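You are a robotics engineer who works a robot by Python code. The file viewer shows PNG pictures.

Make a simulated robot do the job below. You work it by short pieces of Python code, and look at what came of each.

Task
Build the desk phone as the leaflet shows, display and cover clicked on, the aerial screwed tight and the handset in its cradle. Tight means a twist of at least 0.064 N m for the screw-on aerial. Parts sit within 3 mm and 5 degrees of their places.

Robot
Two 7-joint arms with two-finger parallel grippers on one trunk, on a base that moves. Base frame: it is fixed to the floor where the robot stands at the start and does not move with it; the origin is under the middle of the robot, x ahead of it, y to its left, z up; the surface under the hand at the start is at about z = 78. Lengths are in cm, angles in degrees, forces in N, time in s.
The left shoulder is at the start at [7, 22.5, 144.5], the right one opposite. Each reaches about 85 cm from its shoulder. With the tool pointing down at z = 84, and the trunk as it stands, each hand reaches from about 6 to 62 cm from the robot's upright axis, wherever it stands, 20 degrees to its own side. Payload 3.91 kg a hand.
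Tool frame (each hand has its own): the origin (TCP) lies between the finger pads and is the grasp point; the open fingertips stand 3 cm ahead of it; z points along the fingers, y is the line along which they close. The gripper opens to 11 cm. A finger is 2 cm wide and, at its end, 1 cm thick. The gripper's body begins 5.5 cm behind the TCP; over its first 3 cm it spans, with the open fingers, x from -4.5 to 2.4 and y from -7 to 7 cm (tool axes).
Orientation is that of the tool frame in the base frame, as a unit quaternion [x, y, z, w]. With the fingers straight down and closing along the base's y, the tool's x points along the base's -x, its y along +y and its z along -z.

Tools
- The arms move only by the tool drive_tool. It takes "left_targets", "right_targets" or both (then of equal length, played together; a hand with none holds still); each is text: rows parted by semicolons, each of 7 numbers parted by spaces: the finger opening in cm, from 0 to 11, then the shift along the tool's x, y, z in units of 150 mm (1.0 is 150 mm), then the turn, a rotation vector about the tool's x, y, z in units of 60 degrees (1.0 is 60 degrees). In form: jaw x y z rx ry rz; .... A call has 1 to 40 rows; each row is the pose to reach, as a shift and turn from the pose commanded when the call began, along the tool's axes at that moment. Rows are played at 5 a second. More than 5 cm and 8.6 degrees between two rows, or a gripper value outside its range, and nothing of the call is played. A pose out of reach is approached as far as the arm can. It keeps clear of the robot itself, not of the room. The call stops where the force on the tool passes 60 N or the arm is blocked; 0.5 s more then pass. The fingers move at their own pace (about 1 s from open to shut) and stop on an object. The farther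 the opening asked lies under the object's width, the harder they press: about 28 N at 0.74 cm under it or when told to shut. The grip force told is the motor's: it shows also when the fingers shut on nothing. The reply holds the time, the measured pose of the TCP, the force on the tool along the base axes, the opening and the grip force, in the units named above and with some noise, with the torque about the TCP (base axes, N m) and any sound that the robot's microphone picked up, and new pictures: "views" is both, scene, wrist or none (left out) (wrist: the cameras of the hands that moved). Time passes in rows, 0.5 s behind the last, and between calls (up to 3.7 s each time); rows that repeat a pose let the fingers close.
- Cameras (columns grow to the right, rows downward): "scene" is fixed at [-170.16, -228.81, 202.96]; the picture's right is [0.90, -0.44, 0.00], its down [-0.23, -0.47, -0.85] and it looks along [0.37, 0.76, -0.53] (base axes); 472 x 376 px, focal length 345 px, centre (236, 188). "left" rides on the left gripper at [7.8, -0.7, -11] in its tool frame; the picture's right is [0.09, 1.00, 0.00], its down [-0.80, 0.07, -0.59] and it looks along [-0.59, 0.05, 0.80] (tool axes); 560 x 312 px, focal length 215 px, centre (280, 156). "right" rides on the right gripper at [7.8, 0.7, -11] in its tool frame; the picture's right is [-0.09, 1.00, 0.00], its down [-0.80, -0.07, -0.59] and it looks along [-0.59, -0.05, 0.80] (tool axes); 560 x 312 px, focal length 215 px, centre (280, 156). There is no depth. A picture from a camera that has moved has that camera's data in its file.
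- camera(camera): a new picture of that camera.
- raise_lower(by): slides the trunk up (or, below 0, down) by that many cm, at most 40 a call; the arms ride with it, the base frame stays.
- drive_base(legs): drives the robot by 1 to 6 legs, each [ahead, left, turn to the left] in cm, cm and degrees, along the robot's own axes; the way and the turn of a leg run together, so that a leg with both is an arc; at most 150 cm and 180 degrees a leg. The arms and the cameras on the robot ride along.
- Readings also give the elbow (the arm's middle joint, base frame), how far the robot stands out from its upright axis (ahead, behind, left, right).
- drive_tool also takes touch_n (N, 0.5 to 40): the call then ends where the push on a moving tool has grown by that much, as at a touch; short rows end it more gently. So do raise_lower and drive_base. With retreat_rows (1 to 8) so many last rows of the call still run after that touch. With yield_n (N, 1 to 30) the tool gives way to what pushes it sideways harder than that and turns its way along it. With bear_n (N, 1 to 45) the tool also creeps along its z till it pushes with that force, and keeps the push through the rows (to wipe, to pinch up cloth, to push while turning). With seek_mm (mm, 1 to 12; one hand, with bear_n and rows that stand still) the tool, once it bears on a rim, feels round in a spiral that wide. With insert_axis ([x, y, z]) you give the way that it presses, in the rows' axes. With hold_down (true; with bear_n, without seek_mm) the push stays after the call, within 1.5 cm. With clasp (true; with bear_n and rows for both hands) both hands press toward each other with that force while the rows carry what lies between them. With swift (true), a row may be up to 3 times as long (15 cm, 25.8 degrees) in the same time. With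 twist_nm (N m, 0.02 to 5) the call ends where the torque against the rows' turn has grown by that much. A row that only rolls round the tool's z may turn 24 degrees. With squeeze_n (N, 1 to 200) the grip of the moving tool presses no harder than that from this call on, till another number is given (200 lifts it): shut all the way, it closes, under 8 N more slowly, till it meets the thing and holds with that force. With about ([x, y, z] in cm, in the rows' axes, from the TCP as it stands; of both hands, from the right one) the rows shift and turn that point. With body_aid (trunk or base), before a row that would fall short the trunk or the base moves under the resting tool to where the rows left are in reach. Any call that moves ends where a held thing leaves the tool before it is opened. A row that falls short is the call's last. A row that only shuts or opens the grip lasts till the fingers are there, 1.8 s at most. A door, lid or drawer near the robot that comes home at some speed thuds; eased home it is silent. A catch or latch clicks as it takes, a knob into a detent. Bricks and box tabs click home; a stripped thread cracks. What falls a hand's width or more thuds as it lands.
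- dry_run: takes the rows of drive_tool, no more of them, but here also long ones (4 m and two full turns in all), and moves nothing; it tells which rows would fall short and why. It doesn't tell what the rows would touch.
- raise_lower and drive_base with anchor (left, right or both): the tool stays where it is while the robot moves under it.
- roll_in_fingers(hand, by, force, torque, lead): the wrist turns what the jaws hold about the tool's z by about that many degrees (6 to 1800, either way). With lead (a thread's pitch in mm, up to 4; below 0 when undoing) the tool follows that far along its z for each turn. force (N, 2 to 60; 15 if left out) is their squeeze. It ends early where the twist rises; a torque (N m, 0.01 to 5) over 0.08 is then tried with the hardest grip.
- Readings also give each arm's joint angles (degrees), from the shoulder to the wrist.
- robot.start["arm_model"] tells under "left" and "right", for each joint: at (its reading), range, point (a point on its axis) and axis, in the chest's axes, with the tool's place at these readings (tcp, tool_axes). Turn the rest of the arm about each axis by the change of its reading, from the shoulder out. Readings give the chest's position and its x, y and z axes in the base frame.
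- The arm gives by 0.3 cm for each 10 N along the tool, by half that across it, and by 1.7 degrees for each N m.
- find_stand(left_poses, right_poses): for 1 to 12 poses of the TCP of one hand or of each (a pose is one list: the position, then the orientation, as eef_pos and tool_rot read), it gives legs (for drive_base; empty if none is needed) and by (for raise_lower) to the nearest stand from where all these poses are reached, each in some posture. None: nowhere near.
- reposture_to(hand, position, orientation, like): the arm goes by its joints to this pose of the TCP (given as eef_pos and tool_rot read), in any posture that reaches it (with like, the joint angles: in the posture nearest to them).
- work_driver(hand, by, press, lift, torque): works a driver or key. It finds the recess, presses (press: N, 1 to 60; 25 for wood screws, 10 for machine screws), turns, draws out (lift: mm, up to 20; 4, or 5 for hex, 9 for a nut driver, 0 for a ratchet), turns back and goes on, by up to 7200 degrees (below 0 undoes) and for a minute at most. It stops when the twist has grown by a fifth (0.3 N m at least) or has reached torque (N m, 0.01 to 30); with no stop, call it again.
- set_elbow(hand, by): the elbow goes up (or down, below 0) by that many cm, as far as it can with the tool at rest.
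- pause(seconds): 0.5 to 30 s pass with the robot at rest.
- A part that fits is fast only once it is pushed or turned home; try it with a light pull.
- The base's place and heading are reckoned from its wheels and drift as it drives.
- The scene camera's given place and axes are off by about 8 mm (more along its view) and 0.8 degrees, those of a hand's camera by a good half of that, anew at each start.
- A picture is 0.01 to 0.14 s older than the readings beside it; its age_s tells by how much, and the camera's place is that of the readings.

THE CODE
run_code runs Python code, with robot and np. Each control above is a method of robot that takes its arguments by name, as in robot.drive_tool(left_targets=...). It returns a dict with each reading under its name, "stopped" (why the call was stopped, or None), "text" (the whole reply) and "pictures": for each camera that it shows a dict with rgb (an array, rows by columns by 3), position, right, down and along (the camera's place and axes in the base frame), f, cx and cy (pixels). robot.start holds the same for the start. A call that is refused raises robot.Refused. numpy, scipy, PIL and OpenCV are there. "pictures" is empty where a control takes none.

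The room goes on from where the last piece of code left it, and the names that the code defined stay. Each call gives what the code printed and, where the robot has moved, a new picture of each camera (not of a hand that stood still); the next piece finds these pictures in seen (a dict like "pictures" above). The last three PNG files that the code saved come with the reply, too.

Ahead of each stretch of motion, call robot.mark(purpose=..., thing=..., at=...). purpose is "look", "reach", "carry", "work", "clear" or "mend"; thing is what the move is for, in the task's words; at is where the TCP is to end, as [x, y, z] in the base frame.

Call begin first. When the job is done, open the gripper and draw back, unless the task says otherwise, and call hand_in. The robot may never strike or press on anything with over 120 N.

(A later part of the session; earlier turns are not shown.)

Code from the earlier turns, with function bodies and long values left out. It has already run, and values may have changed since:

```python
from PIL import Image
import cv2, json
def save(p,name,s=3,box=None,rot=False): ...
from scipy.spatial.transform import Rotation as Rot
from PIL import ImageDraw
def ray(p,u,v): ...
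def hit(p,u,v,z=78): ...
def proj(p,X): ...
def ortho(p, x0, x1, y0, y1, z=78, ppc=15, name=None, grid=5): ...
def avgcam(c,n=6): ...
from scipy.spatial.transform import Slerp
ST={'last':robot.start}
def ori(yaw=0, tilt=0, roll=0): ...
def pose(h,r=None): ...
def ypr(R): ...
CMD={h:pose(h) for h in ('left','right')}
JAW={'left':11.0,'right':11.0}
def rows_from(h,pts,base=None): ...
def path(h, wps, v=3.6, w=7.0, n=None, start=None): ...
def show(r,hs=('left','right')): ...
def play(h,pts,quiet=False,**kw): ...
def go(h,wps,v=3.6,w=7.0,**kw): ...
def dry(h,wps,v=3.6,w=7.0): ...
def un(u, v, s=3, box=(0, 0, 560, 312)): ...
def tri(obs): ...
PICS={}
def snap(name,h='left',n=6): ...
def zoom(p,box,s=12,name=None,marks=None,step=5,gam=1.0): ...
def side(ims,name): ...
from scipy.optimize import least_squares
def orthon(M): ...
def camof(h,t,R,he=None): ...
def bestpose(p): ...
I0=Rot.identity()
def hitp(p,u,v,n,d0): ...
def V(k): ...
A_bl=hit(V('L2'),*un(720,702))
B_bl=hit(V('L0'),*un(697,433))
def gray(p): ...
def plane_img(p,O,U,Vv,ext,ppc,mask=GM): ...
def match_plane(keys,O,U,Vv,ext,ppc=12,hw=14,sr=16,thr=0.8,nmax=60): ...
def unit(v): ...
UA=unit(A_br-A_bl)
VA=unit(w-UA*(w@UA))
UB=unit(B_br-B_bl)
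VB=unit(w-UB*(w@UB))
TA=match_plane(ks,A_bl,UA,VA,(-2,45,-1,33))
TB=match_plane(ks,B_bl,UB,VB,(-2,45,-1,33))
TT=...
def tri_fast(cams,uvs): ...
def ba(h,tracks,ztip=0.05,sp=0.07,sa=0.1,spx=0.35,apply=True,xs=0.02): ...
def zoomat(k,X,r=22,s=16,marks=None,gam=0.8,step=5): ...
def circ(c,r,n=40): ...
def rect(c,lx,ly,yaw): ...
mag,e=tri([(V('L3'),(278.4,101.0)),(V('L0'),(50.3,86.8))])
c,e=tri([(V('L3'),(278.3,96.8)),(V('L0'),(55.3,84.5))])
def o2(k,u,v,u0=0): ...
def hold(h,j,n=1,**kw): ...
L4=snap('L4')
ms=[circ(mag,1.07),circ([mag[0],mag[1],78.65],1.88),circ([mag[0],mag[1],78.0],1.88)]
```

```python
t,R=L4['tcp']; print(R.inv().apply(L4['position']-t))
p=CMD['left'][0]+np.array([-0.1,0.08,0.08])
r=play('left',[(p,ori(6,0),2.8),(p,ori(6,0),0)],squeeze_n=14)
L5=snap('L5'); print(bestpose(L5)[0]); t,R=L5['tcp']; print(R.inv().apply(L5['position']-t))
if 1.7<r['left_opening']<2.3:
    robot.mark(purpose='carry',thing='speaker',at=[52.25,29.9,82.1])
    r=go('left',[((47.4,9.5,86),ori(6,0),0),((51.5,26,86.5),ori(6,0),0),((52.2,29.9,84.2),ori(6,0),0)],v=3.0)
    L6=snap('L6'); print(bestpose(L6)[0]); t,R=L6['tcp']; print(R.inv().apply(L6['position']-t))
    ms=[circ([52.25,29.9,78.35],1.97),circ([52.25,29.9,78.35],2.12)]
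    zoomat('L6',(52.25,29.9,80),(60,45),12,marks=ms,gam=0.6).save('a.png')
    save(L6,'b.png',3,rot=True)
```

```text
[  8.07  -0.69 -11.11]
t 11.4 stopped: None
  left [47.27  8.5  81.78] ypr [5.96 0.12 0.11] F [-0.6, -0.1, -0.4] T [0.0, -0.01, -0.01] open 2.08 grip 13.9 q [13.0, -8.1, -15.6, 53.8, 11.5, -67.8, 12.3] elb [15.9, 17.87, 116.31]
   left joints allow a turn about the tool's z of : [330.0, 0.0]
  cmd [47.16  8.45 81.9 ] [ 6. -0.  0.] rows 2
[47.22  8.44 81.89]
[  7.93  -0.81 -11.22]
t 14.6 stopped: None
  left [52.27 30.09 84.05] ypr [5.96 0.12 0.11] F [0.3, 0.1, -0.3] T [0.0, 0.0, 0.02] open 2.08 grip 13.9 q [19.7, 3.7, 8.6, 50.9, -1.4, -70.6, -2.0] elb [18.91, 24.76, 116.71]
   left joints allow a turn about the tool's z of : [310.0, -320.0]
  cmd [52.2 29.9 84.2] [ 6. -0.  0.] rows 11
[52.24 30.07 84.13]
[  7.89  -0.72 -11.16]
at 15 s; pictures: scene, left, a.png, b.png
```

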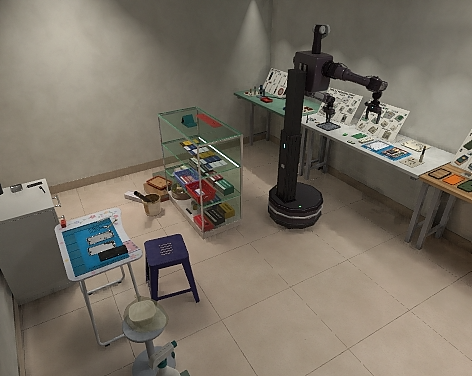

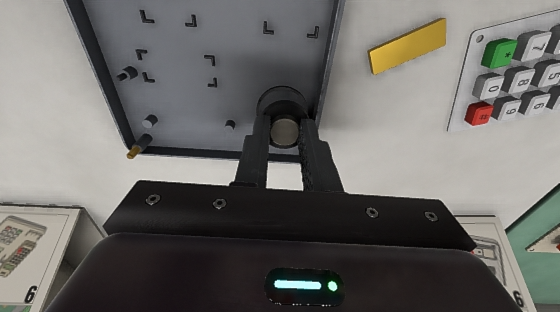

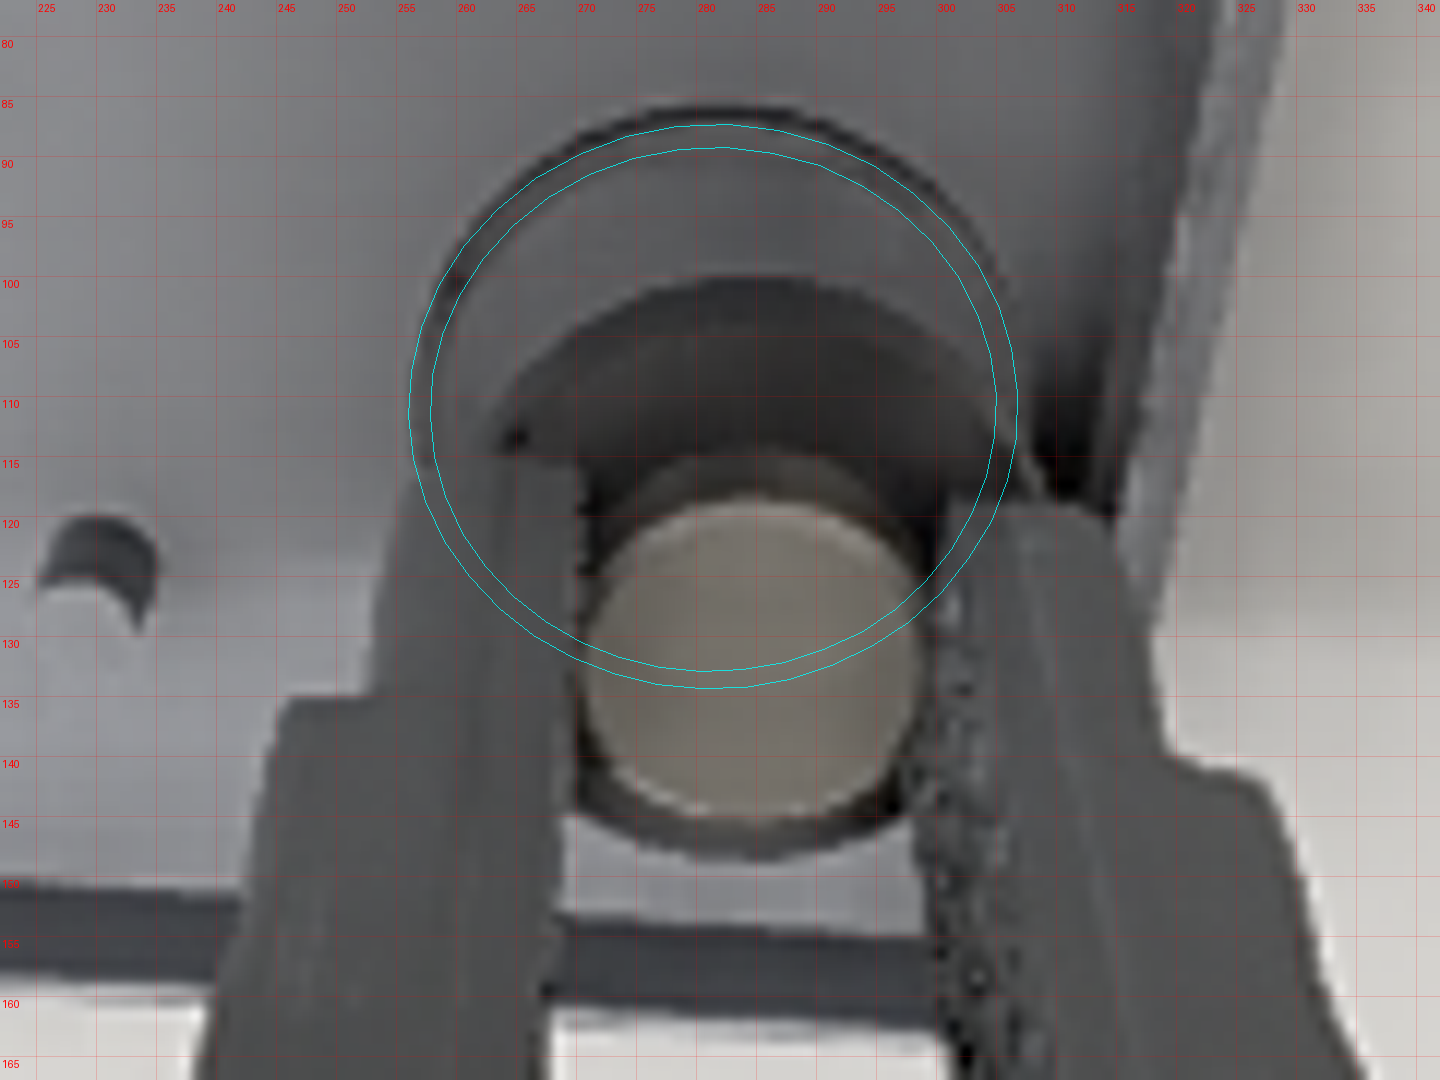

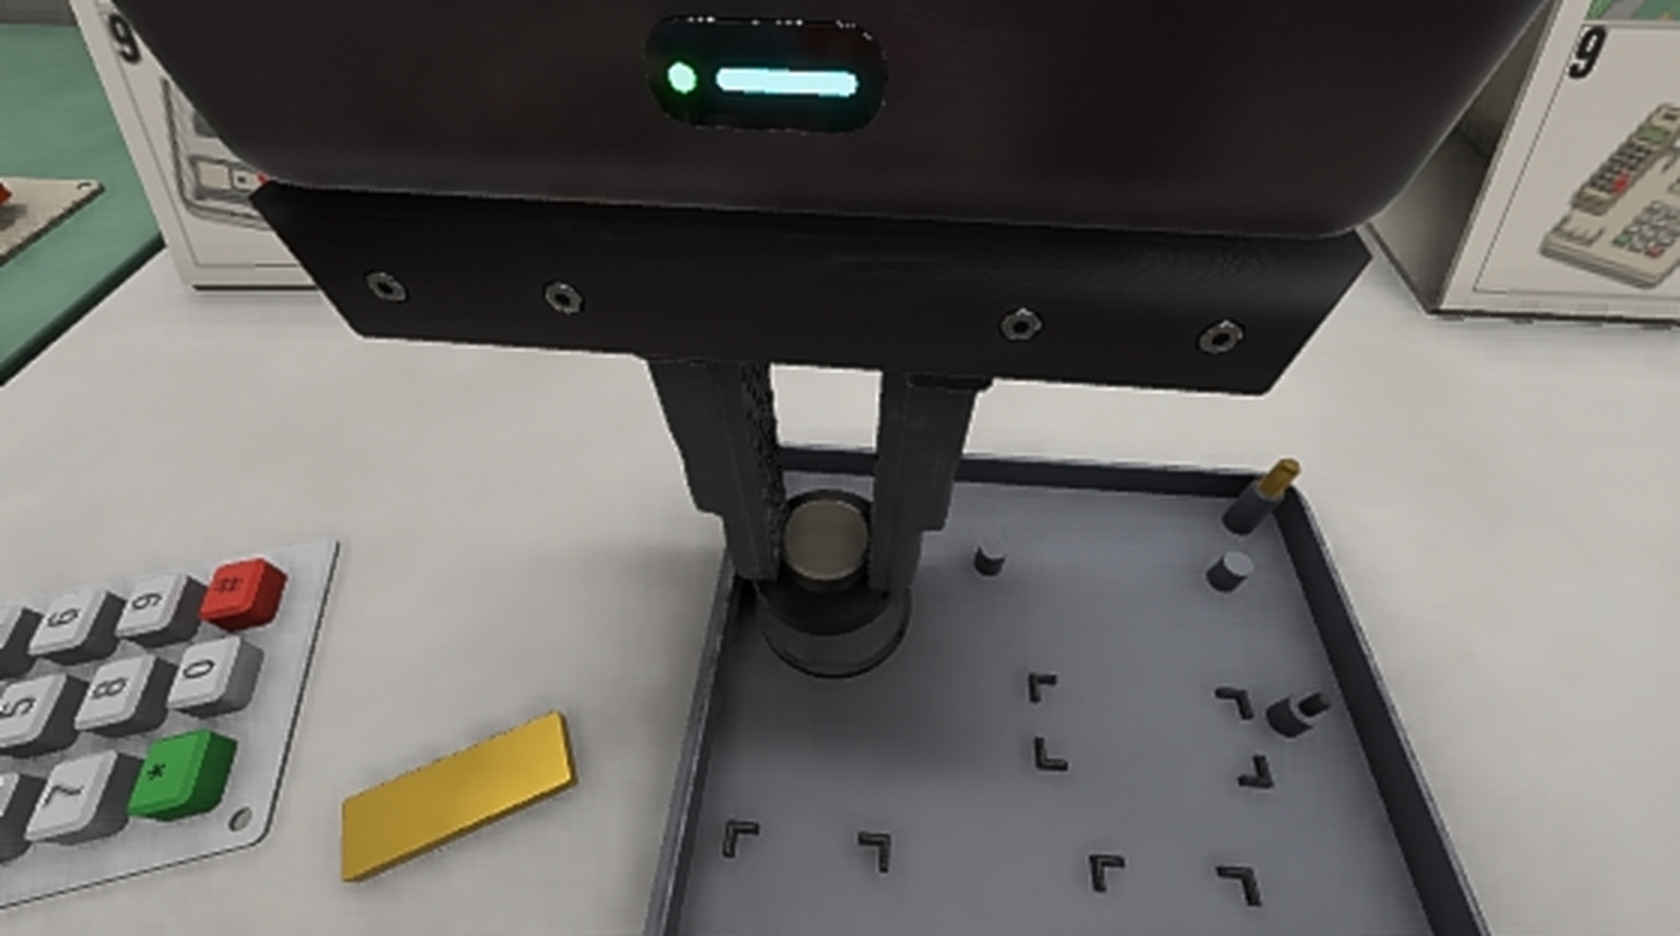

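```python
def gmask(h,j,extra=None):
    m=np.zeros((312,560),np.uint8); tc=camof(h,np.zeros(3),I0)
    body=[(35,312),(95,235),(98,225),(135,177),(442,196),(480,245),(475,255),(528,312)] if h=='left' else [(35,312),(85,250),(115,190),(420,170),(470,222),(500,240),(545,312)]
    cv2.fillPoly(m,[np.array(body,np.int32)],1)
    for s in(-1,1):
        for (y1,z0,z1,xw) in [(1.25,3.1,0,1.1),(1.9,0.6,-6,1.25),(2.2,-5,-7,2.2)]:
            P8=np.array([(x,s*(j/2+y),z) for x in(-xw,xw) for y in(-0.15,y1) for z in(z0,z1)])
            cv2.fillConvexPoly(m,cv2.convexHull(proj(tc,P8).astype(np.int32)),1)
    if extra is not None: cv2.fillConvexPoly(m,cv2.convexHull(proj(tc,np.array(extra,float)).astype(np.int32)),1)
    return m
def boxpts(x,y,z): return [(a,b,c) for a in x for b in y for c in z]
L4['mask']=gmask('left',3.3); L6['mask']=gmask('left',2.1,boxpts((-2,2),(-2,2),(2,4))); L5['mask']=L6['mask']
EX,EY,EZ=np.eye(3)
T2=match_plane(['L6','L4','L3','L0'],np.array([0,0,78.25]),EX,EY,(38,62,-15,36),ppc=20,hw=13,sr=8,thr=0.85)
T3=match_plane(['L6','L2','L0'],A_bl,UA,VA,(-2,12,-1,12),sr=8)+match_plane(['L6','L3','L0'],B_bl,UB,VB,(-2,12,-1,12),sr=8)
def clean(T,lim=1.5): return [t for t in T if np.abs(tri([(V(k),uv) for k,uv in t])[1]).max()<lim]
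TR=clean(TA+TB+TT,0.8)+T2+T3; print(len(T2),len(T3))
X=ba('left',TR)
for t in T2: X,e=tri([(V(k),uv) for k,uv in t]); print([k for k,_ in t],X,np.abs(e).max())
tc=camof('left',np.zeros(3),I0)
print('magnet in hand',[hitp(tc,284.4,131.9,EZ,z) for z in (2.4,2.5,2.6)])
ms=[circ([52.25,29.9,78.35],1.97),circ([52.25,29.9,78.35],2.12)]
side([zoomat(k,(52.25,29.9,78.3),32,8,marks=ms,gam=0.6) for k in ('L6','L4','L3')],'a.png')
```

```text
91 23
he [-0.12 -0.39  0.14 -0.14  0.21 -0.33] sd [0.04 0.03 0.05 0.07 0.15 0.07]
finger [ 0.95  2.98 -2.22  2.35  4.51  2.48 -6.29  0.    0.93]
finger res px [ 0.08  0.12  0.14 -0.06  0.1  -0.25 -0.17  0.17 -0.05 -0.03 -0.09  0.05
  0.04 -0.04  0.05 -0.03 -0.04  0.02 -0.05  0.06]
median px 0.05654163713553208
L0 [-0.03  0.04  0.01  0.02  0.02  0.01] fit-tcp [-0.1   0.05  0.07] fit-cmd [-0.1   0.05  0.07] [ 0.03 -0.12  0.02]
L1 [-0.01 -0.03 -0.06 -0.01  0.03  0.03] fit-tcp [-0.19 -0.04  0.01] fit-cmd [-0.27 -0.05  0.08] [-6.02 43.94 -0.06]
L2 [-0.04 -0.04 -0.03 -0.07  0.02 -0.  ] fit-tcp [-0.09 -0.12 -0.04] fit-cmd [-0.26  0.04  0.06] [-2.15 23.92 -0.3 ]
L3 [ 0.03  0.02  0.02 -0.03 -0.06 -0.05] fit-tcp [-0.04  0.    0.04] fit-cmd [-0.17  0.    0.03] [ 5.82 -0.01  0.23]
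L4 [0.03 0.05 0.03 0.05 0.01 0.04] fit-tcp [-0.1   0.04  0.08] fit-cmd [ 0.01 -0.07  0.04] [5.94 0.05 0.2 ]
L6 [ 0.03 -0.04  0.04 -0.04 -0.    0.01] fit-tcp [-0.   -0.06  0.11] fit-cmd [ 0.07  0.13 -0.04] [5.9  0.08 0.1 ]
['L6', 'L0'] [57.4  18.21 80.89] 0.3
['L6', 'L0'] [46.57 35.2  78.3 ] 0.1
['L6', 'L4', 'L3', 'L0'] [47.18 22.76 78.2 ] 0.1
['L6', 'L4', 'L3', 'L0'] [47.49 19.79 78.2 ] 0.1
['L6', 'L0'] [51.21 18.28 79.17] 0.1
['L6', 'L4', 'L0'] [49.8  19.03 78.2 ] 0.1
['L6', 'L4', 'L0'] [51.01 24.22 78.19] 0.1
['L6', 'L0'] [51.53 19.53 78.28] 0.0
['L6', 'L4', 'L3', 'L0'] [49.24 24.01 78.19] 0.1
['L6', 'L3', 'L0'] [55.2  18.65 78.19] 0.4
['L6', 'L4', 'L3', 'L0'] [46.57 27.68 78.22] 0.3
['L6', 'L0'] [56.68 18.26 80.52] 0.4
['L6', 'L4', 'L3', 'L0'] [46.22 30.61 78.22] 0.1
['L6', 'L3', 'L0'] [57.04 18.54 78.22] 0.1
['L6', 'L0'] [51.48 17.65 79.35] 0.2
['L6', 'L0'] [55.64 18.98 78.81] 0.1
['L4', 'L3', 'L0'] [45.29 19.49 78.2 ] 0.2
['L4', 'L3', 'L0'] [45.   22.21 78.2 ] 0.1
['L4', 'L0'] [51.82 -0.25 78.71] 0.2
['L4', 'L3'] [52.62 -4.9  78.45] 0.0
['L4', 'L3'] [41.97 24.06 79.1 ] 0.1
['L4', 'L3', 'L0'] [43.15 17.14 78.09] 1.4
['L4', 'L3'] [52.16 -4.5  77.7 ] 0.1
['L4', 'L3'] [47.95 -1.87 78.75] 0.0
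['L4', 'L3', 'L0'] [46.92  0.69 78.13] 0.5
['L4', 'L3', 'L0'] [50.98  2.25 78.31] 1.1
['L4', 'L3'] [41.88 23.98 78.23] 0.1
['L4', 'L3'] [56.95 -8.13 78.42] 0.1
['L4', 'L3'] [57.87 -9.35 78.43] 0.0
['L4', 'L3'] [ 57.5  -10.47  78.41] 0.0
['L4', 'L3'] [56.17 -9.14 78.4 ] 0.0
['L4', 'L3'] [54.82 -9.57 78.42] 0.0
['L4', 'L3'] [53.8  -8.31 78.45] 0.0
['L4', 'L3'] [55.8  -7.63 78.43] 0.0
['L4', 'L3'] [ 55.85 -10.36  78.42] 0.0
['L4', 'L3'] [53.41 -6.94 78.44] 0.0
['L4', 'L3'] [ 53.51 -10.35  78.43] 0.1
['L4', 'L3'] [ 59.18 -10.07  78.4 ] 0.0
['L4', 'L3'] [53.17 32.14 78.35] 1.0
['L4', 'L3'] [47.33 -0.1  79.1 ] 0.2
['L4', 'L3'] [47.05  7.71 78.27] 0.7
['L4', 'L3'] [50.24 30.13 78.3 ] 0.0
['L4', 'L3'] [51.11 32.1  78.2 ] 0.4
['L4', 'L3'] [50.68 30.95 78.25] 0.0
['L4', 'L3'] [53.35 -5.98 78.46] 0.0
['L4', 'L0'] [48.96  8.38 78.42] 0.2
['L4', 'L3'] [47.63 -1.37 78.26] 0.2
['L4', 'L3'] [51.28 28.37 78.3 ] 0.1
['L4', 'L3', 'L0'] [50.44 29.05 78.22] 0.3
['L4', 'L3'] [56.74 -9.96 78.42] 0.0
['L4', 'L3'] [53.   31.36 78.28] 0.1
['L4', 'L3'] [ 54.76 -11.    78.42] 0.1
['L4', 'L3'] [41.32 15.14 77.8 ] 0.0
['L4', 'L3'] [ 60.65 -10.37  78.4 ] 0.1
['L4', 'L3'] [ 52.35 -10.67  77.85] 0.1
['L4', 'L3'] [46.44  8.57 78.67] 1.2
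['L4', 'L3'] [52.32 -9.03 77.75] 0.0
['L4', 'L3'] [41.04 15.49 78.7 ] 0.1
['L4', 'L3'] [54.71 -7.92 78.44] 0.1
['L4', 'L3'] [52.03 31.84 78.26] 0.1
['L3', 'L0'] [42.24 27.16 78.27] 0.1
['L3', 'L0'] [41.65 30.05 78.23] 0.1
['L3', 'L6'] [58.84 17.99 78.33] 0.2
['L3', 'L4'] [54.14 -6.16 78.44] 0.0
['L3', 'L0'] [48.19 10.08 78.08] 1.3
['L3', 'L4'] [59.25 -9.3  78.42] 0.1
['L0', 'L4'] [50.23  2.54 77.96] 1.0
['L0', 'L6'] [57.58 18.74 78.63] 0.6
['L0', 'L3'] [46.54 10.14 78.05] 0.3
['L0', 'L4', 'L3'] [49.23  2.29 78.21] 0.9
['L0', 'L6'] [54.89 16.68 79.35] 0.3
['L0', 'L4', 'L3'] [45.31  7.76 78.38] 1.0
['L0', 'L4', 'L3'] [40.4  19.14 78.1 ] 1.5
['L0', 'L3'] [39.63 25.13 78.49] 0.5
['L0', 'L6'] [45.16 32.15 77.58] 0.8
['L0', 'L6'] [50.3  14.35 77.17] 1.1
['L0', 'L3'] [39.74 26.54 78.43] 0.5
['L0', 'L4', 'L3'] [47.89 14.86 78.36] 2.8
['L0', 'L4'] [44.97 14.7  78.5 ] 2.3
['L0', 'L6'] [51.79 16.5  79.56] 0.2
['L0', 'L4'] [48.95  9.3  78.41] 1.0
['L0', 'L6'] [46.18 32.03 77.73] 1.6
['L0', 'L4'] [51.36  1.54 78.66] 0.0
['L0', 'L6'] [55.89 18.08 80.86] 0.6
['L0', 'L6', 'L4'] [50.5  18.41 78.17] 0.2
['L0', 'L6'] [50.18 16.12 79.32] 0.1
['L0', 'L4'] [46.07 14.85 78.45] 0.2
['L0', 'L4'] [49.95  1.05 77.95] 0.9
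['L0', 'L6'] [58.82 20.32 78.36] 0.3
['L0', 'L6'] [46.96 32.5  77.71] 1.2
['L0', 'L4', 'L3'] [47.01 31.36 78.34] 0.6
magnet in hand [array([ 0.13, -0.02,  2.4 ]), array([ 0.07, -0.01,  2.5 ]), array([ 0.01, -0.  ,  2.6 ])]
at 15 s; pictures: a.png
```

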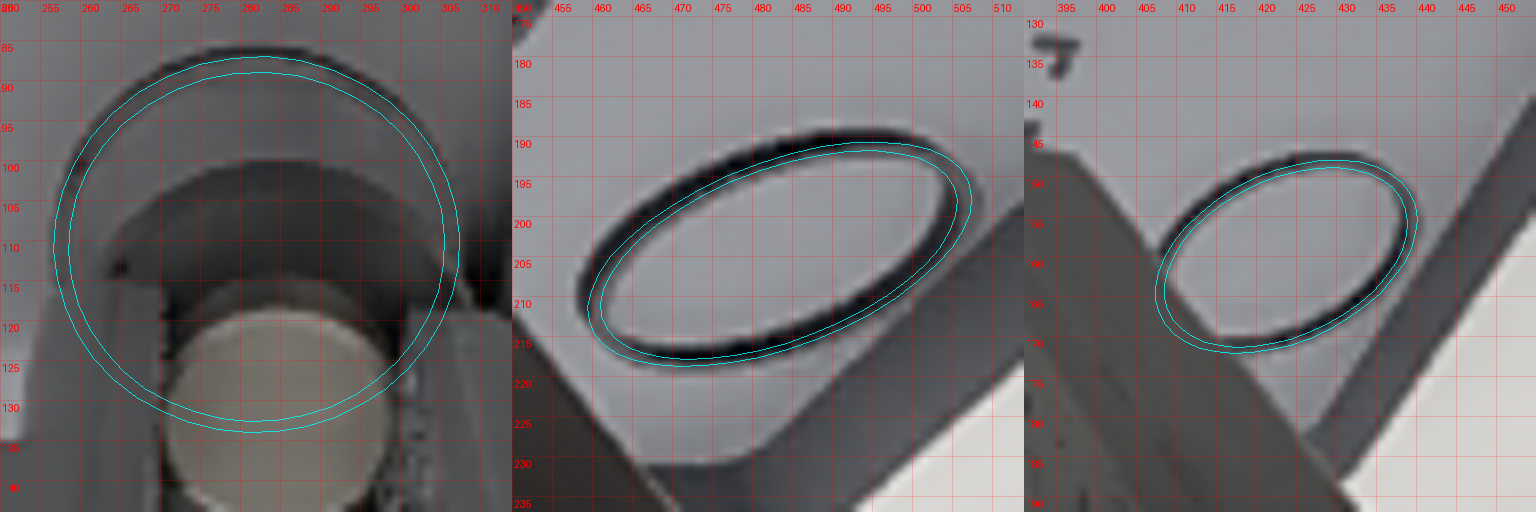

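```python
def down(h,xy,z1,z2,R,j,step=0.25,touch=3,pre=None,**kw):
    pts=list(pre or [])+[((xy[0],xy[1],z),R,j) for z in np.arange(z1,z2-1e-6,-step)]
    return play(h,pts,touch_n=touch,**kw)
def locate(k,refs,ext=(39,60,14,34),z=78.25,sr=10,rot=False,thr=0.85,verbose=True,ppc=20,hw=13):
    # refine pose of picture k against reference pictures (features triangulated in refs)
    T=match_plane([k]+refs,np.array([0,0,z]),EX,EY,ext,ppc=ppc,hw=hw,sr=sr,thr=thr)
    Xs=[];us=[]
    for t in T:
        o=[(V(a),uv) for a,uv in t if a!=k]; m=[uv for a,uv in t if a==k]
        if len(o)>=2 and m:
            X,e=tri(o)
            if np.abs(e).max()<0.4: Xs.append(X);us.append(m[0])
    Xs=np.array(Xs);us=np.array(us); p=PICS[k]; t0,R0=p.get('fit') or bestpose(p)
    def res(x):
        e=(proj(camof(p['hand'],t0+x[:3],Rot.from_rotvec(x[3:],degrees=True)*R0),Xs)-us)/0.3
        n=np.linalg.norm(e,axis=1,keepdims=True)+1e-9
        return np.r_[(e*np.sqrt(np.log1p(n**2))/n).ravel(),x[:3]/[2,2,0.15] if rot else x[:3]/0.15,x[3:]/[0.1,0.1,3 if rot else 0.1]]
    s=least_squares(res,np.zeros(6)); x=s.x
    p['fit']=(t0+x[:3],Rot.from_rotvec(x[3:],degrees=True)*R0)
    e=np.linalg.norm(proj(V(k),Xs)-us,axis=1)
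    if verbose: print(k,'n',len(Xs),'med',np.median(e).round(2),'corr',x,'fit',p['fit'][0],ypr(p['fit'][1]),'fit-cmd',p['fit'][0]-p['cmd'][0])
    return p['fit']
R6=ori(6,0)
r=down('left',(52.22,29.82),82.6,81.7,R6,0,step=0.18,pre=[((52.22,29.82,83.4),R6,0)])
L7=snap('L7'); L7['mask']=L6['mask']; locate('L7',['L6','L4','L3','L0'])
ms=[circ([52.2,29.86,78.33],1.97),circ([52.2,29.86,78.33],2.12)]
zoomat('L7',(52.25,29.9,78.3),(50,40),14,marks=ms,gam=0.5).save('a.png')
```

```text
t 16.6 stopped: stopped in row 6 (left hand): the force on the tool changed by as much as was asked; the commanded pose now lies on the row's line, as far along as the tool got
  left [52.3  29.98 82.07] ypr [5.96 0.12 0.11] F [0.1, -0.1, 0.8] T [0.01, -0.02, -0.03] open 2.08 grip 13.2 q [22.1, 4.0, 8.2, 43.9, -1.3, -66.0, -2.0] elb [19.99, 24.81, 117.57]
   left joints allow a turn about the tool's z of : [310.0, -310.0]
   stopped in row 6 (left hand) : the force on the tool changed by as much as was asked; the commanded pose now lies on the row's line, as far along as the tool got
  cmd [52.3  29.98 82.07] [5.96 0.12 0.11] rows 7
L7 n 19 med 0.2 corr [ 0.01 -0.05  0.01  0.    0.    0.01] fit [52.26 29.93 82.13] [5.92 0.03 0.09] fit-cmd [-0.04 -0.05  0.06]
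at 17 s; pictures: scene, left, a.png
```

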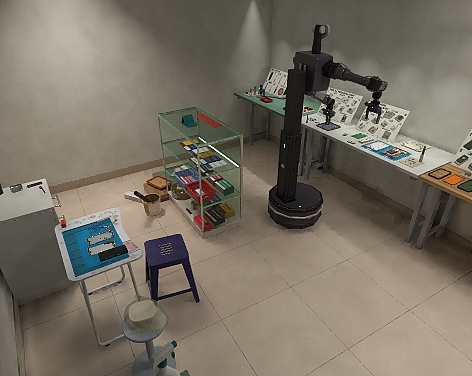

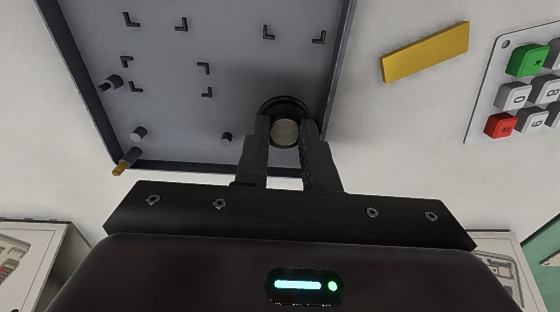

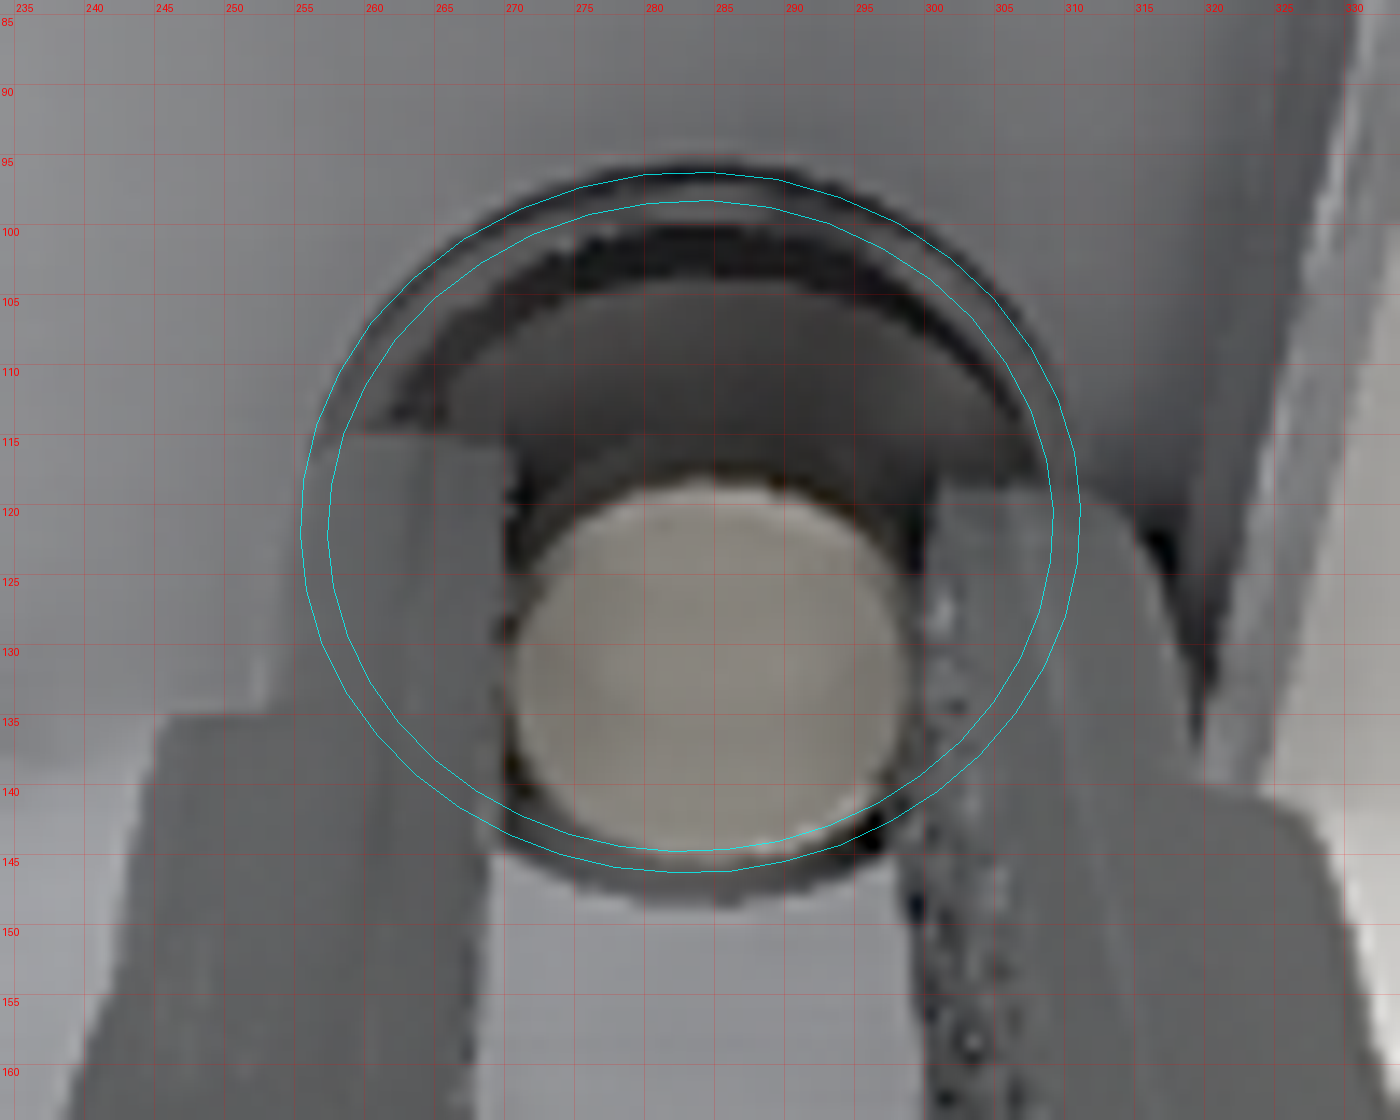

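```python
def play(h,pts,quiet=False,**kw):
    p0,R0=CMD[h]; bias=pose(h)[0]-p0
    r=robot.drive_tool(**{h+'_targets':rows_from(h,pts)},**kw)
    ST['last']=r
    if any(k in kw for k in ('bear_n','yield_n')):
        CMD[h]=(pose(h,r)[0],pts[-1][1] if not r['stopped'] else pose(h,r)[1])
    elif r['stopped']:
        m,Rm=pose(h,r); best=None; Q=[(p0,R0)]+[(np.array(a[0],float),a[1]) for a in pts]
        for (a,Ra),(b,Rb) in zip(Q[:-1],Q[1:]):
            s=np.clip((m-a)@(b-a)/max((b-a)@(b-a),1e-9),0,1); q=a+s*(b-a); d=np.linalg.norm(q-m)
            if best is None or d<best[0]: best=(d,q,Slerp([0,1],Rot.concatenate([Ra,Rb]))(s))
        CMD[h]=(best[1],best[2] if np.degrees((best[2].inv()*Rm).magnitude())<1 else Rm)
    else: CMD[h]=(np.array(pts[-1][0],float),pts[-1][1])
    JAW[h]=pts[-1][2]
    if not quiet: show(r,(h,)); print('  cmd',np.round(CMD[h][0],2),ypr(CMD[h][1]),'rows',len(pts))
    return r
CMD['left']=(np.array([52.22,29.82,82.12]),R6)
PY=6.7
def orthoR(k,c,yaw,half,z=None,ppc=50,marks=None,gam=0.8,grid=1):
    # top view centred at c, up = direction yaw; grid in local cm
    p=V(k) if isinstance(k,str) else k; c=np.array(c,float)
    if z is not None: c=np.array([c[0],c[1],z])
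    ux=np.array([np.cos(np.radians(yaw)),np.sin(np.radians(yaw)),0]); uy=np.cross(EZ,ux)
    hx,hy=(half,half) if np.isscalar(half) else half
    im,ok,W=plane_img(p,c-(0.5/ppc)*(ux+uy),-uy,-ux,(-hy,hy,-hx,hx),ppc)
    im=Image.fromarray((255*(np.clip(im,0,255)/255)**gam).astype(np.uint8)); d=ImageDraw.Draw(im,'RGBA')
    if grid:
        for g in np.arange(-int(hx),hx,grid): d.line([(0,(hx-g)*ppc),(im.width,(hx-g)*ppc)],fill=(255,0,0,110 if g==0 else 50)); d.text((2,(hx-g)*ppc),'%g'%g,fill=(255,0,0,255))
        for g in np.arange(-int(hy),hy,grid): d.line([((hy-g)*ppc,0),((hy-g)*ppc,im.height)],fill=(255,0,0,110 if g==0 else 50)); d.text(((hy-g)*ppc+2,2),'%g'%g,fill=(255,0,0,255))
    for m in (marks or []):
        m=np.atleast_2d(m); o=p['position']; m=o+(m-o)*((c[2]-o[2])/(m[:,2:]-o[2]))
        q=[((hy-(a-c)@uy)*ppc,(hx-(a-c)@ux)*ppc) for a in m]
        if len(q)==1: d.ellipse([q[0][0]-2,q[0][1]-2,q[0][0]+2,q[0][1]+2],fill=(0,255,255,255))
        else: d.line(q,fill=(0,255,255,220))
    return im
side([orthoR(k,(49.3,0.1,78.5),22,3.5,ppc=75) for k in ('L4','L3','L0')],'a.png')
side([orthoR(k,(44.1,28.9,78.25),PY,5,ppc=54) for k in ('L4','L3','L0')],'b.png')
side([orthoR(k,(49,24,78.25),PY,(10,9),ppc=46) for k in ('L6','L4')],'c.png')
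```

```text
at 17 s; pictures: a.png, b.png, c.png
```

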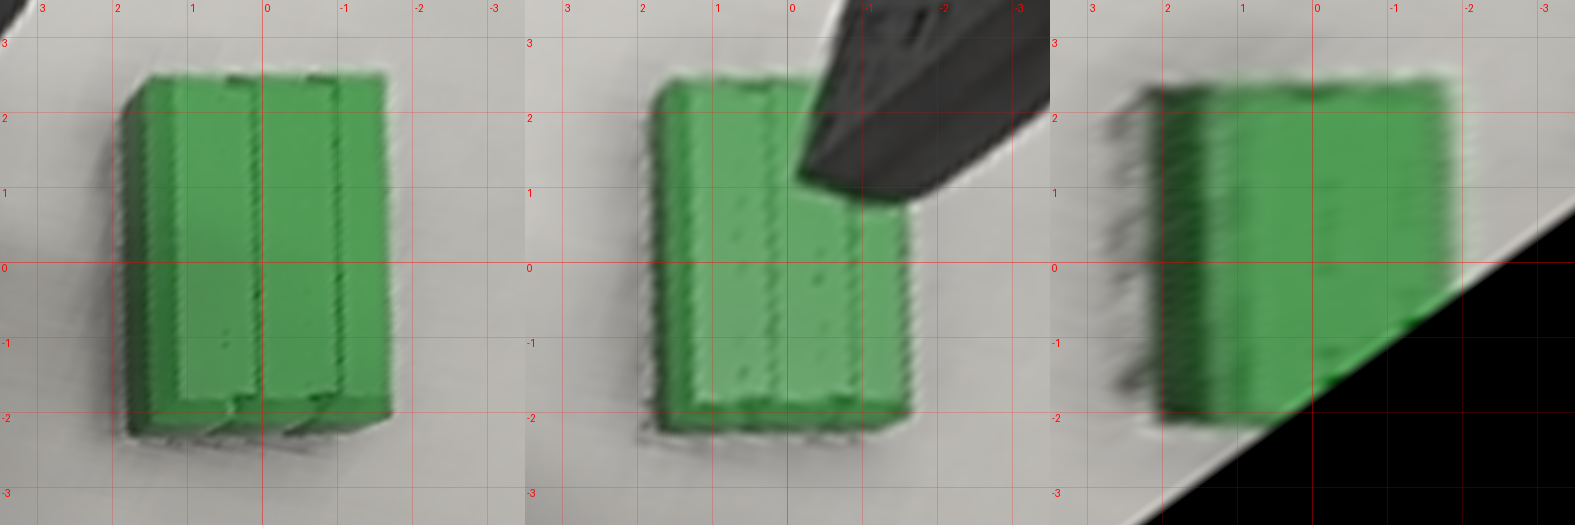

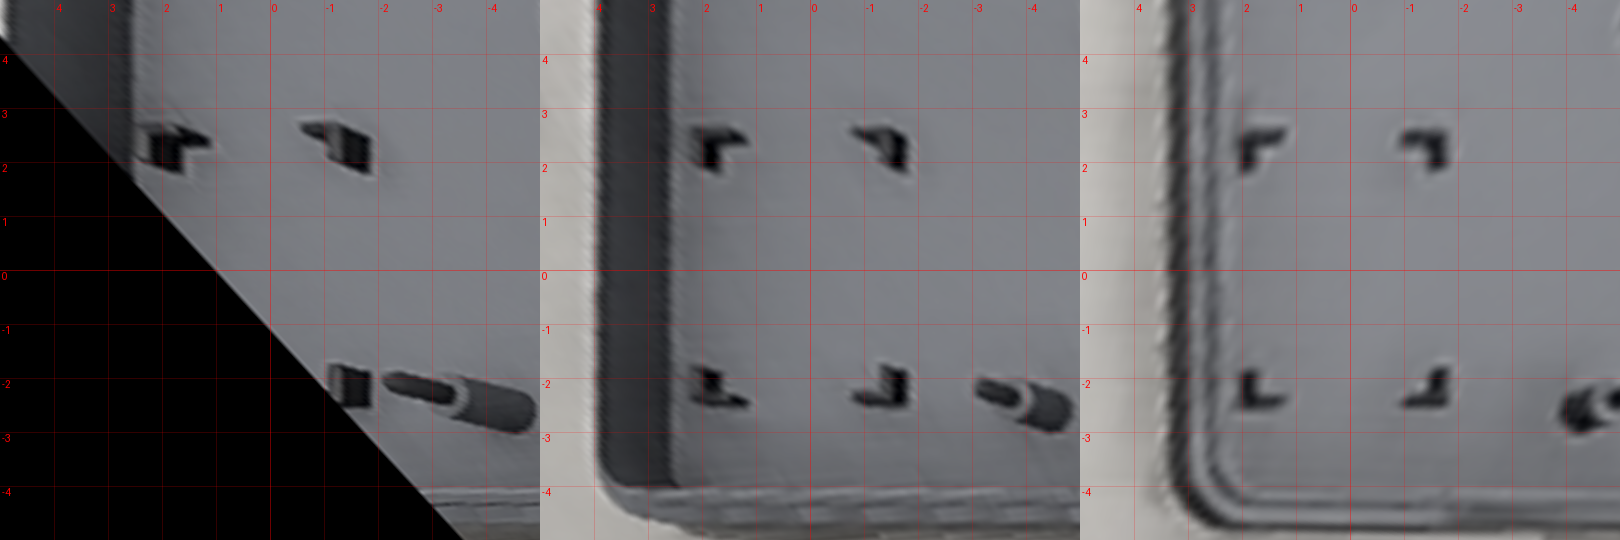

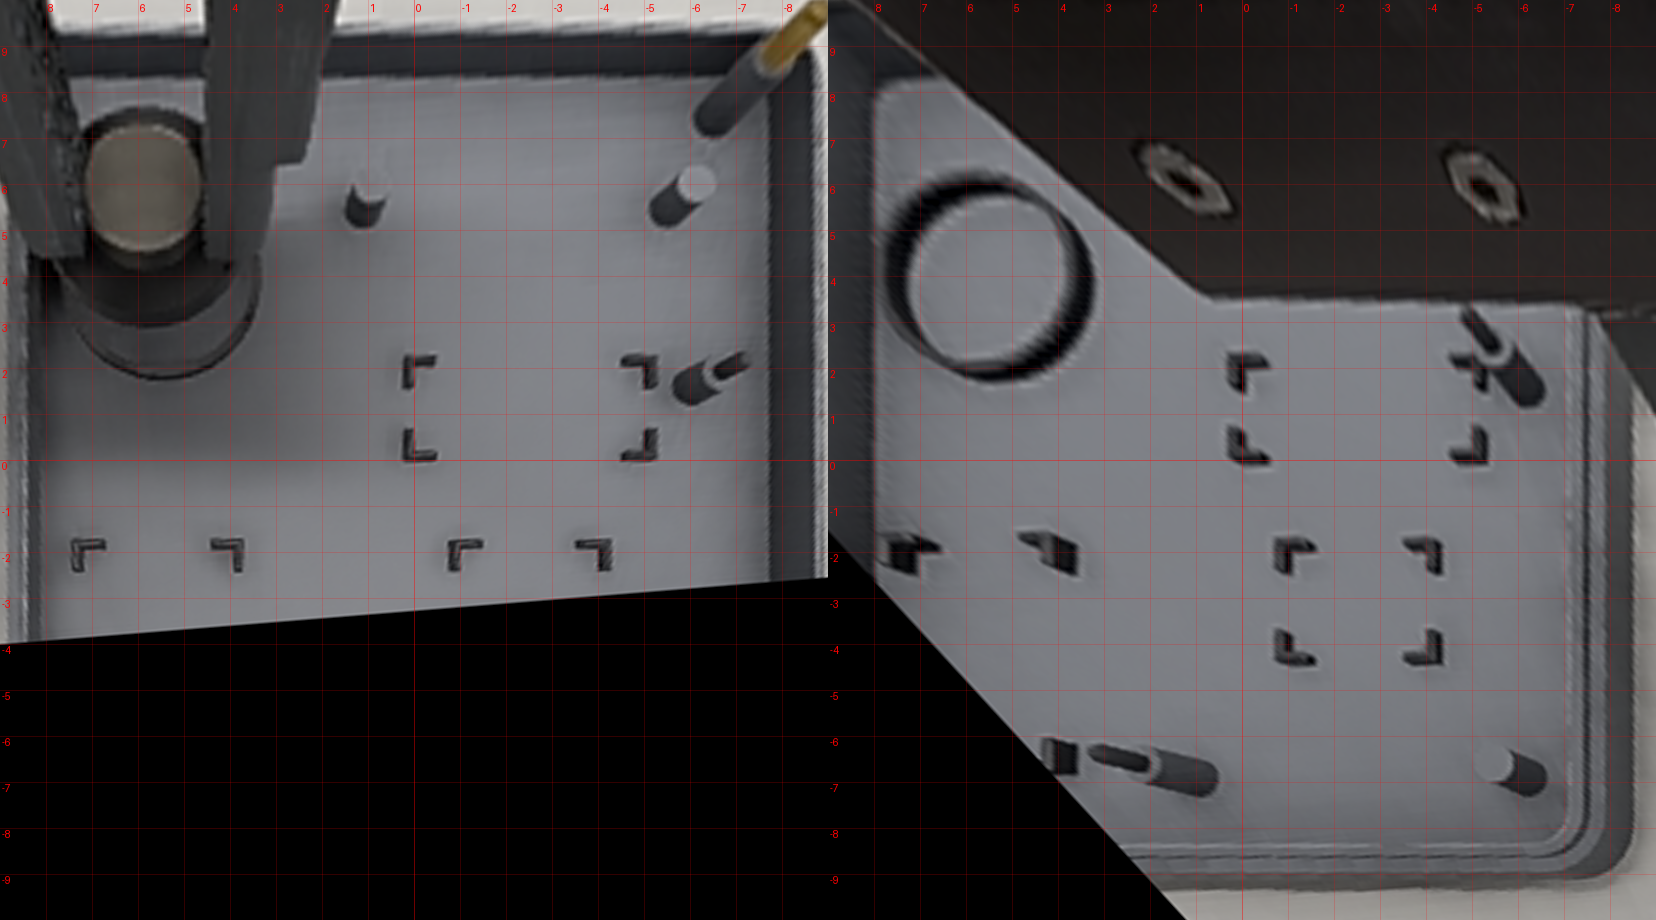

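```python
PY=6.9
robot.mark(purpose='clear',thing='speaker',at=[52.2,29.8,85.5])
r=hold('left',2.75,quiet=True)
robot.mark(purpose='reach',thing='battery',at=[49.37,0.15,81.42])
RB=ori(-67.1)
r=go('left',[((52.2,29.7,85.3),R6,2.75),((51.5,22,88),ori(-14),4.5),((49.6,2,86.5),ori(-63),5.8),((49.37,0.15,84),RB,5.8)])
L8=snap('L8'); L8['mask']=gmask('left',5.8)
locate('L8',['L4','L3','L0','L2'],ext=(44,68,-25,4),z=78.4)
side([orthoR(k,(49.37,0.15,78.5),22.9,3.5,ppc=75,marks=[rect((49.37,0.15,z),4.4,3.15,22.9) for z in (77.9,78.95)]) for k in ('L8','L4','L3')],'a.png')
save(L8,'b.png',3,rot=True)
```

```text
t 20.8 stopped: None
  left [49.43  0.24 83.95] ypr [-67.    -0.06   0.1 ] F [-0.1, 0.2, 0.3] T [0.0, 0.03, -0.01] open 5.69 grip 0.0 q [25.9, -8.3, -30.3, 41.3, -15.4, -66.8, -22.0] elb [21.4, 17.32, 118.91]
   left joints allow a turn about the tool's z of : [220.0, 0.0]
  cmd [49.37  0.15 84.  ] [-67.1  -0.    0. ] rows 14
L8 n 5 med 0.97 corr [ 0.01  0.16 -0.04  0.01 -0.    0.  ] fit [49.35  0.34 83.96] [-67.06  -0.14   0.1 ] fit-cmd [-0.02  0.19 -0.04]
at 21 s; pictures: scene, left, a.png, b.png
```

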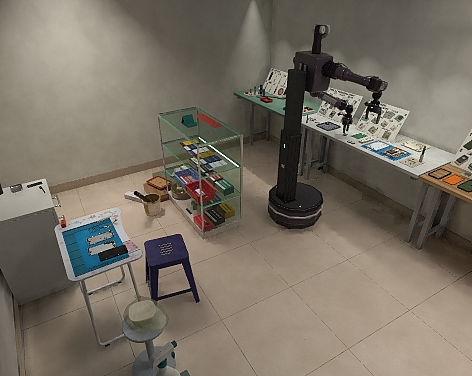

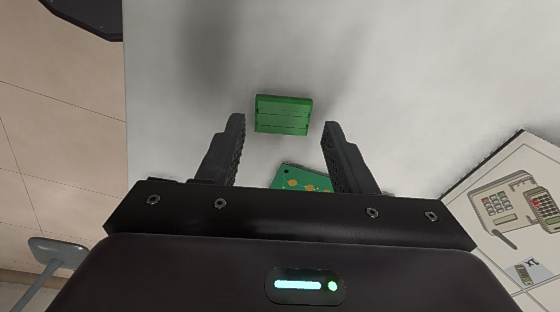

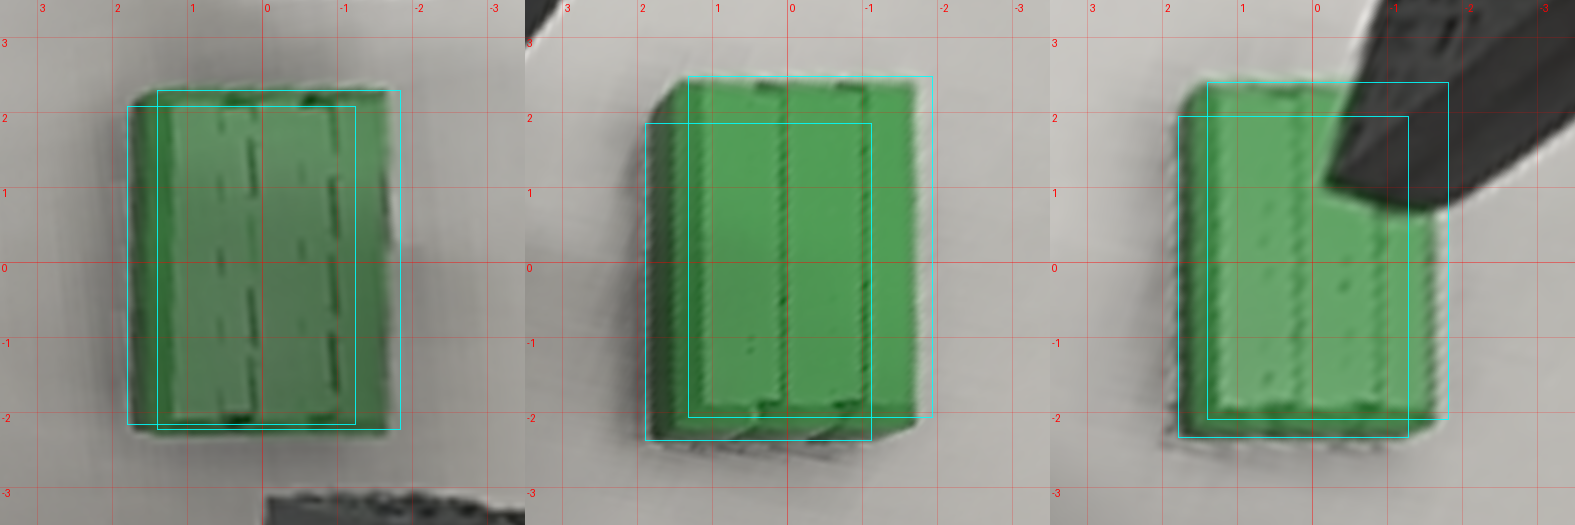

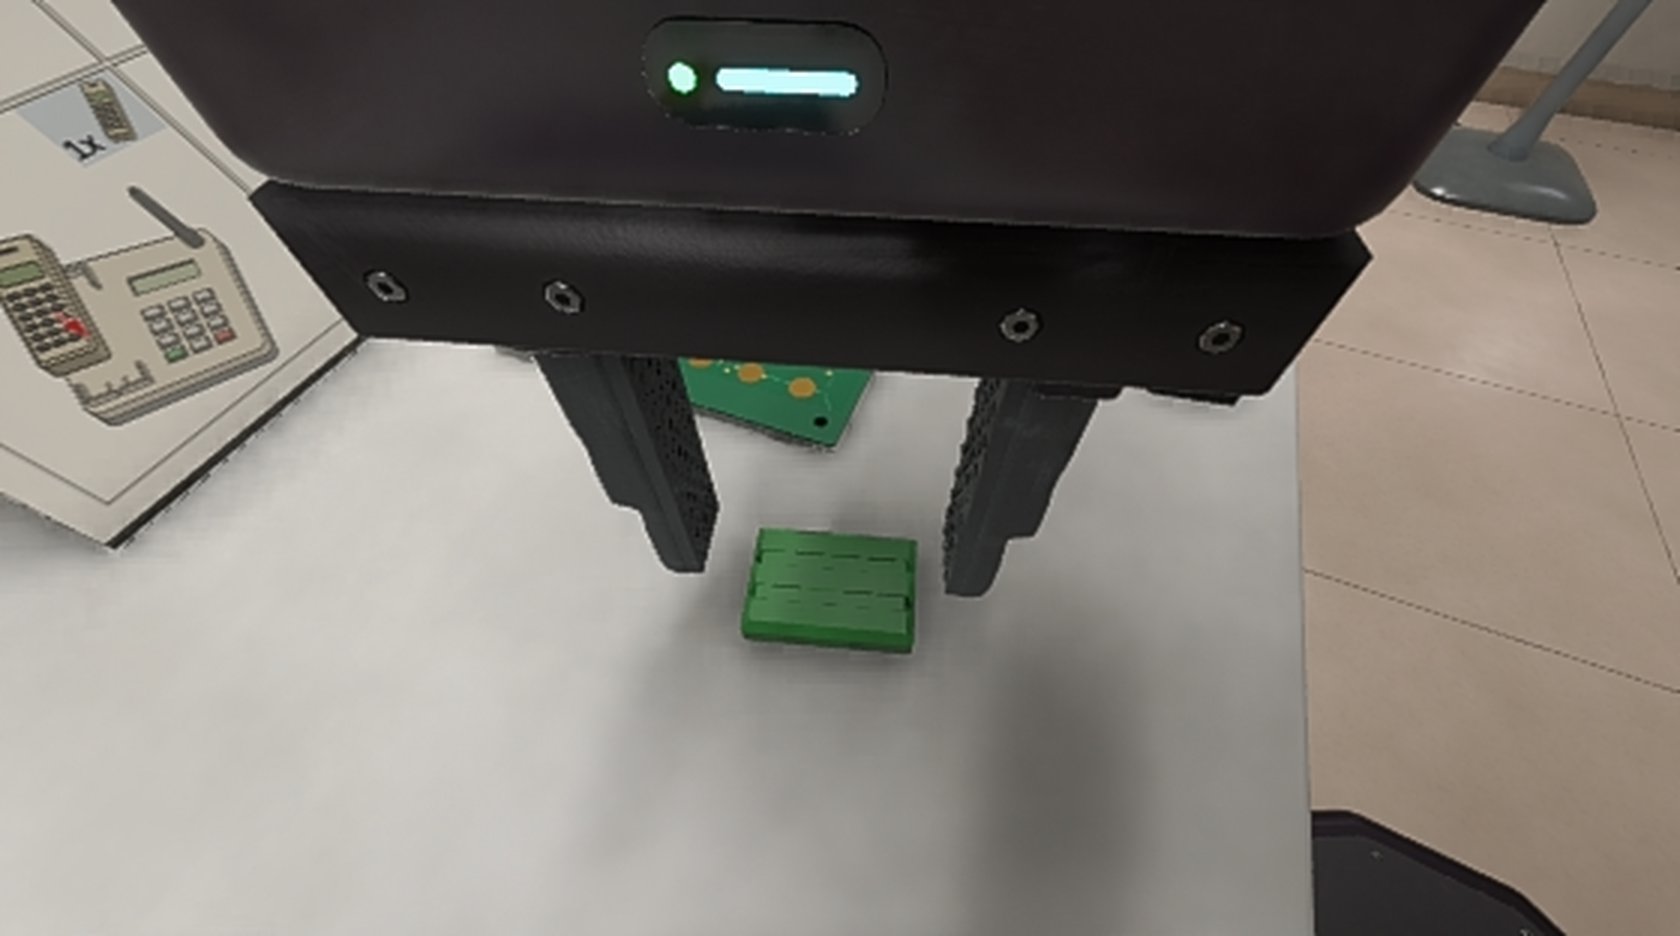

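```python
def grab(h,p,R,j,sq=14,v=1.5,**kw):
    pts=path(h,[(p,R,j)],v=v); pts+=[(np.array(p,float),R,j),(np.array(p,float),R,0)]
    return play(h,pts,squeeze_n=sq,**kw)
r=grab('left',(49.36,0.08,81.42),RB,5.3)
L9=snap('L9'); print(bestpose(L9)[0])
if 4.1<r['left_opening']<4.6:
    RP=ori(PY-90)
    robot.mark(purpose='carry',thing='battery',at=[44.13,29.02,81.65])
    r=go('left',[((49.2,1.2,85.8),ori(-68),0),((44.8,25,86.5),ori(-81),0),((44.13,29.0,84.0),RP,0)],v=3.0)
    L10=snap('L10'); L10['mask']=gmask('left',4.4,boxpts((-1.7,1.7),(-2.3,2.3),(2.3,3.6)))
    locate('L10',['L6','L4','L3','L0'])
    save(L10,'b.png',3,rot=True)
    orthoR('L10',(44.13,29.02,78.3),PY,5,ppc=90,marks=[rect((44.13,29.02,78.5),4.6,3.35,PY)]).save('a.png')
```

```text
t 23.8 stopped: None
  left [49.35  0.16 81.44] ypr [-67.16  -0.13   0.19] F [-0.2, 0.5, 0.0] T [-0.01, 0.03, 0.0] open 4.56 grip 13.8 q [30.9, -10.3, -33.2, 28.9, -16.6, -59.0, -19.2] elb [23.37, 15.94, 119.99]
   left_mean force : [0.13, 0.0, 0.45]
   right_mean force : [0.06, -0.04, -0.16]
   left joints allow a turn about the tool's z of : [100.0, 0.0]
  cmd [49.36  0.08 81.42] [-67.1  -0.    0. ] rows 6
[49.34  0.13 81.43]
t 27.7 stopped: None
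  left [44.21 28.95 83.88] ypr [-82.87  -0.08   0.09] F [-0.2, -0.5, -1.6] T [-0.01, 0.02, 0.0] open 4.56 grip 13.4 q [9.1, 21.5, -10.1, 64.9, -51.0, -60.5, -28.5] elb [13.26, 33.03, 117.07]
   left joints allow a turn about the tool's z of : [230.0, -200.0]
  cmd [44.13 29.   84.  ] [-83.1  -0.    0. ] rows 14
L10 n 2 med 0.07 corr [ 0.1   0.09 -0.03  0.01 -0.    0.01] fit [44.19 28.98 83.84] [-82.84  -0.15   0.11] fit-cmd [ 0.06 -0.02 -0.16]
at 28 s; pictures: scene, left, b.png, a.png
```

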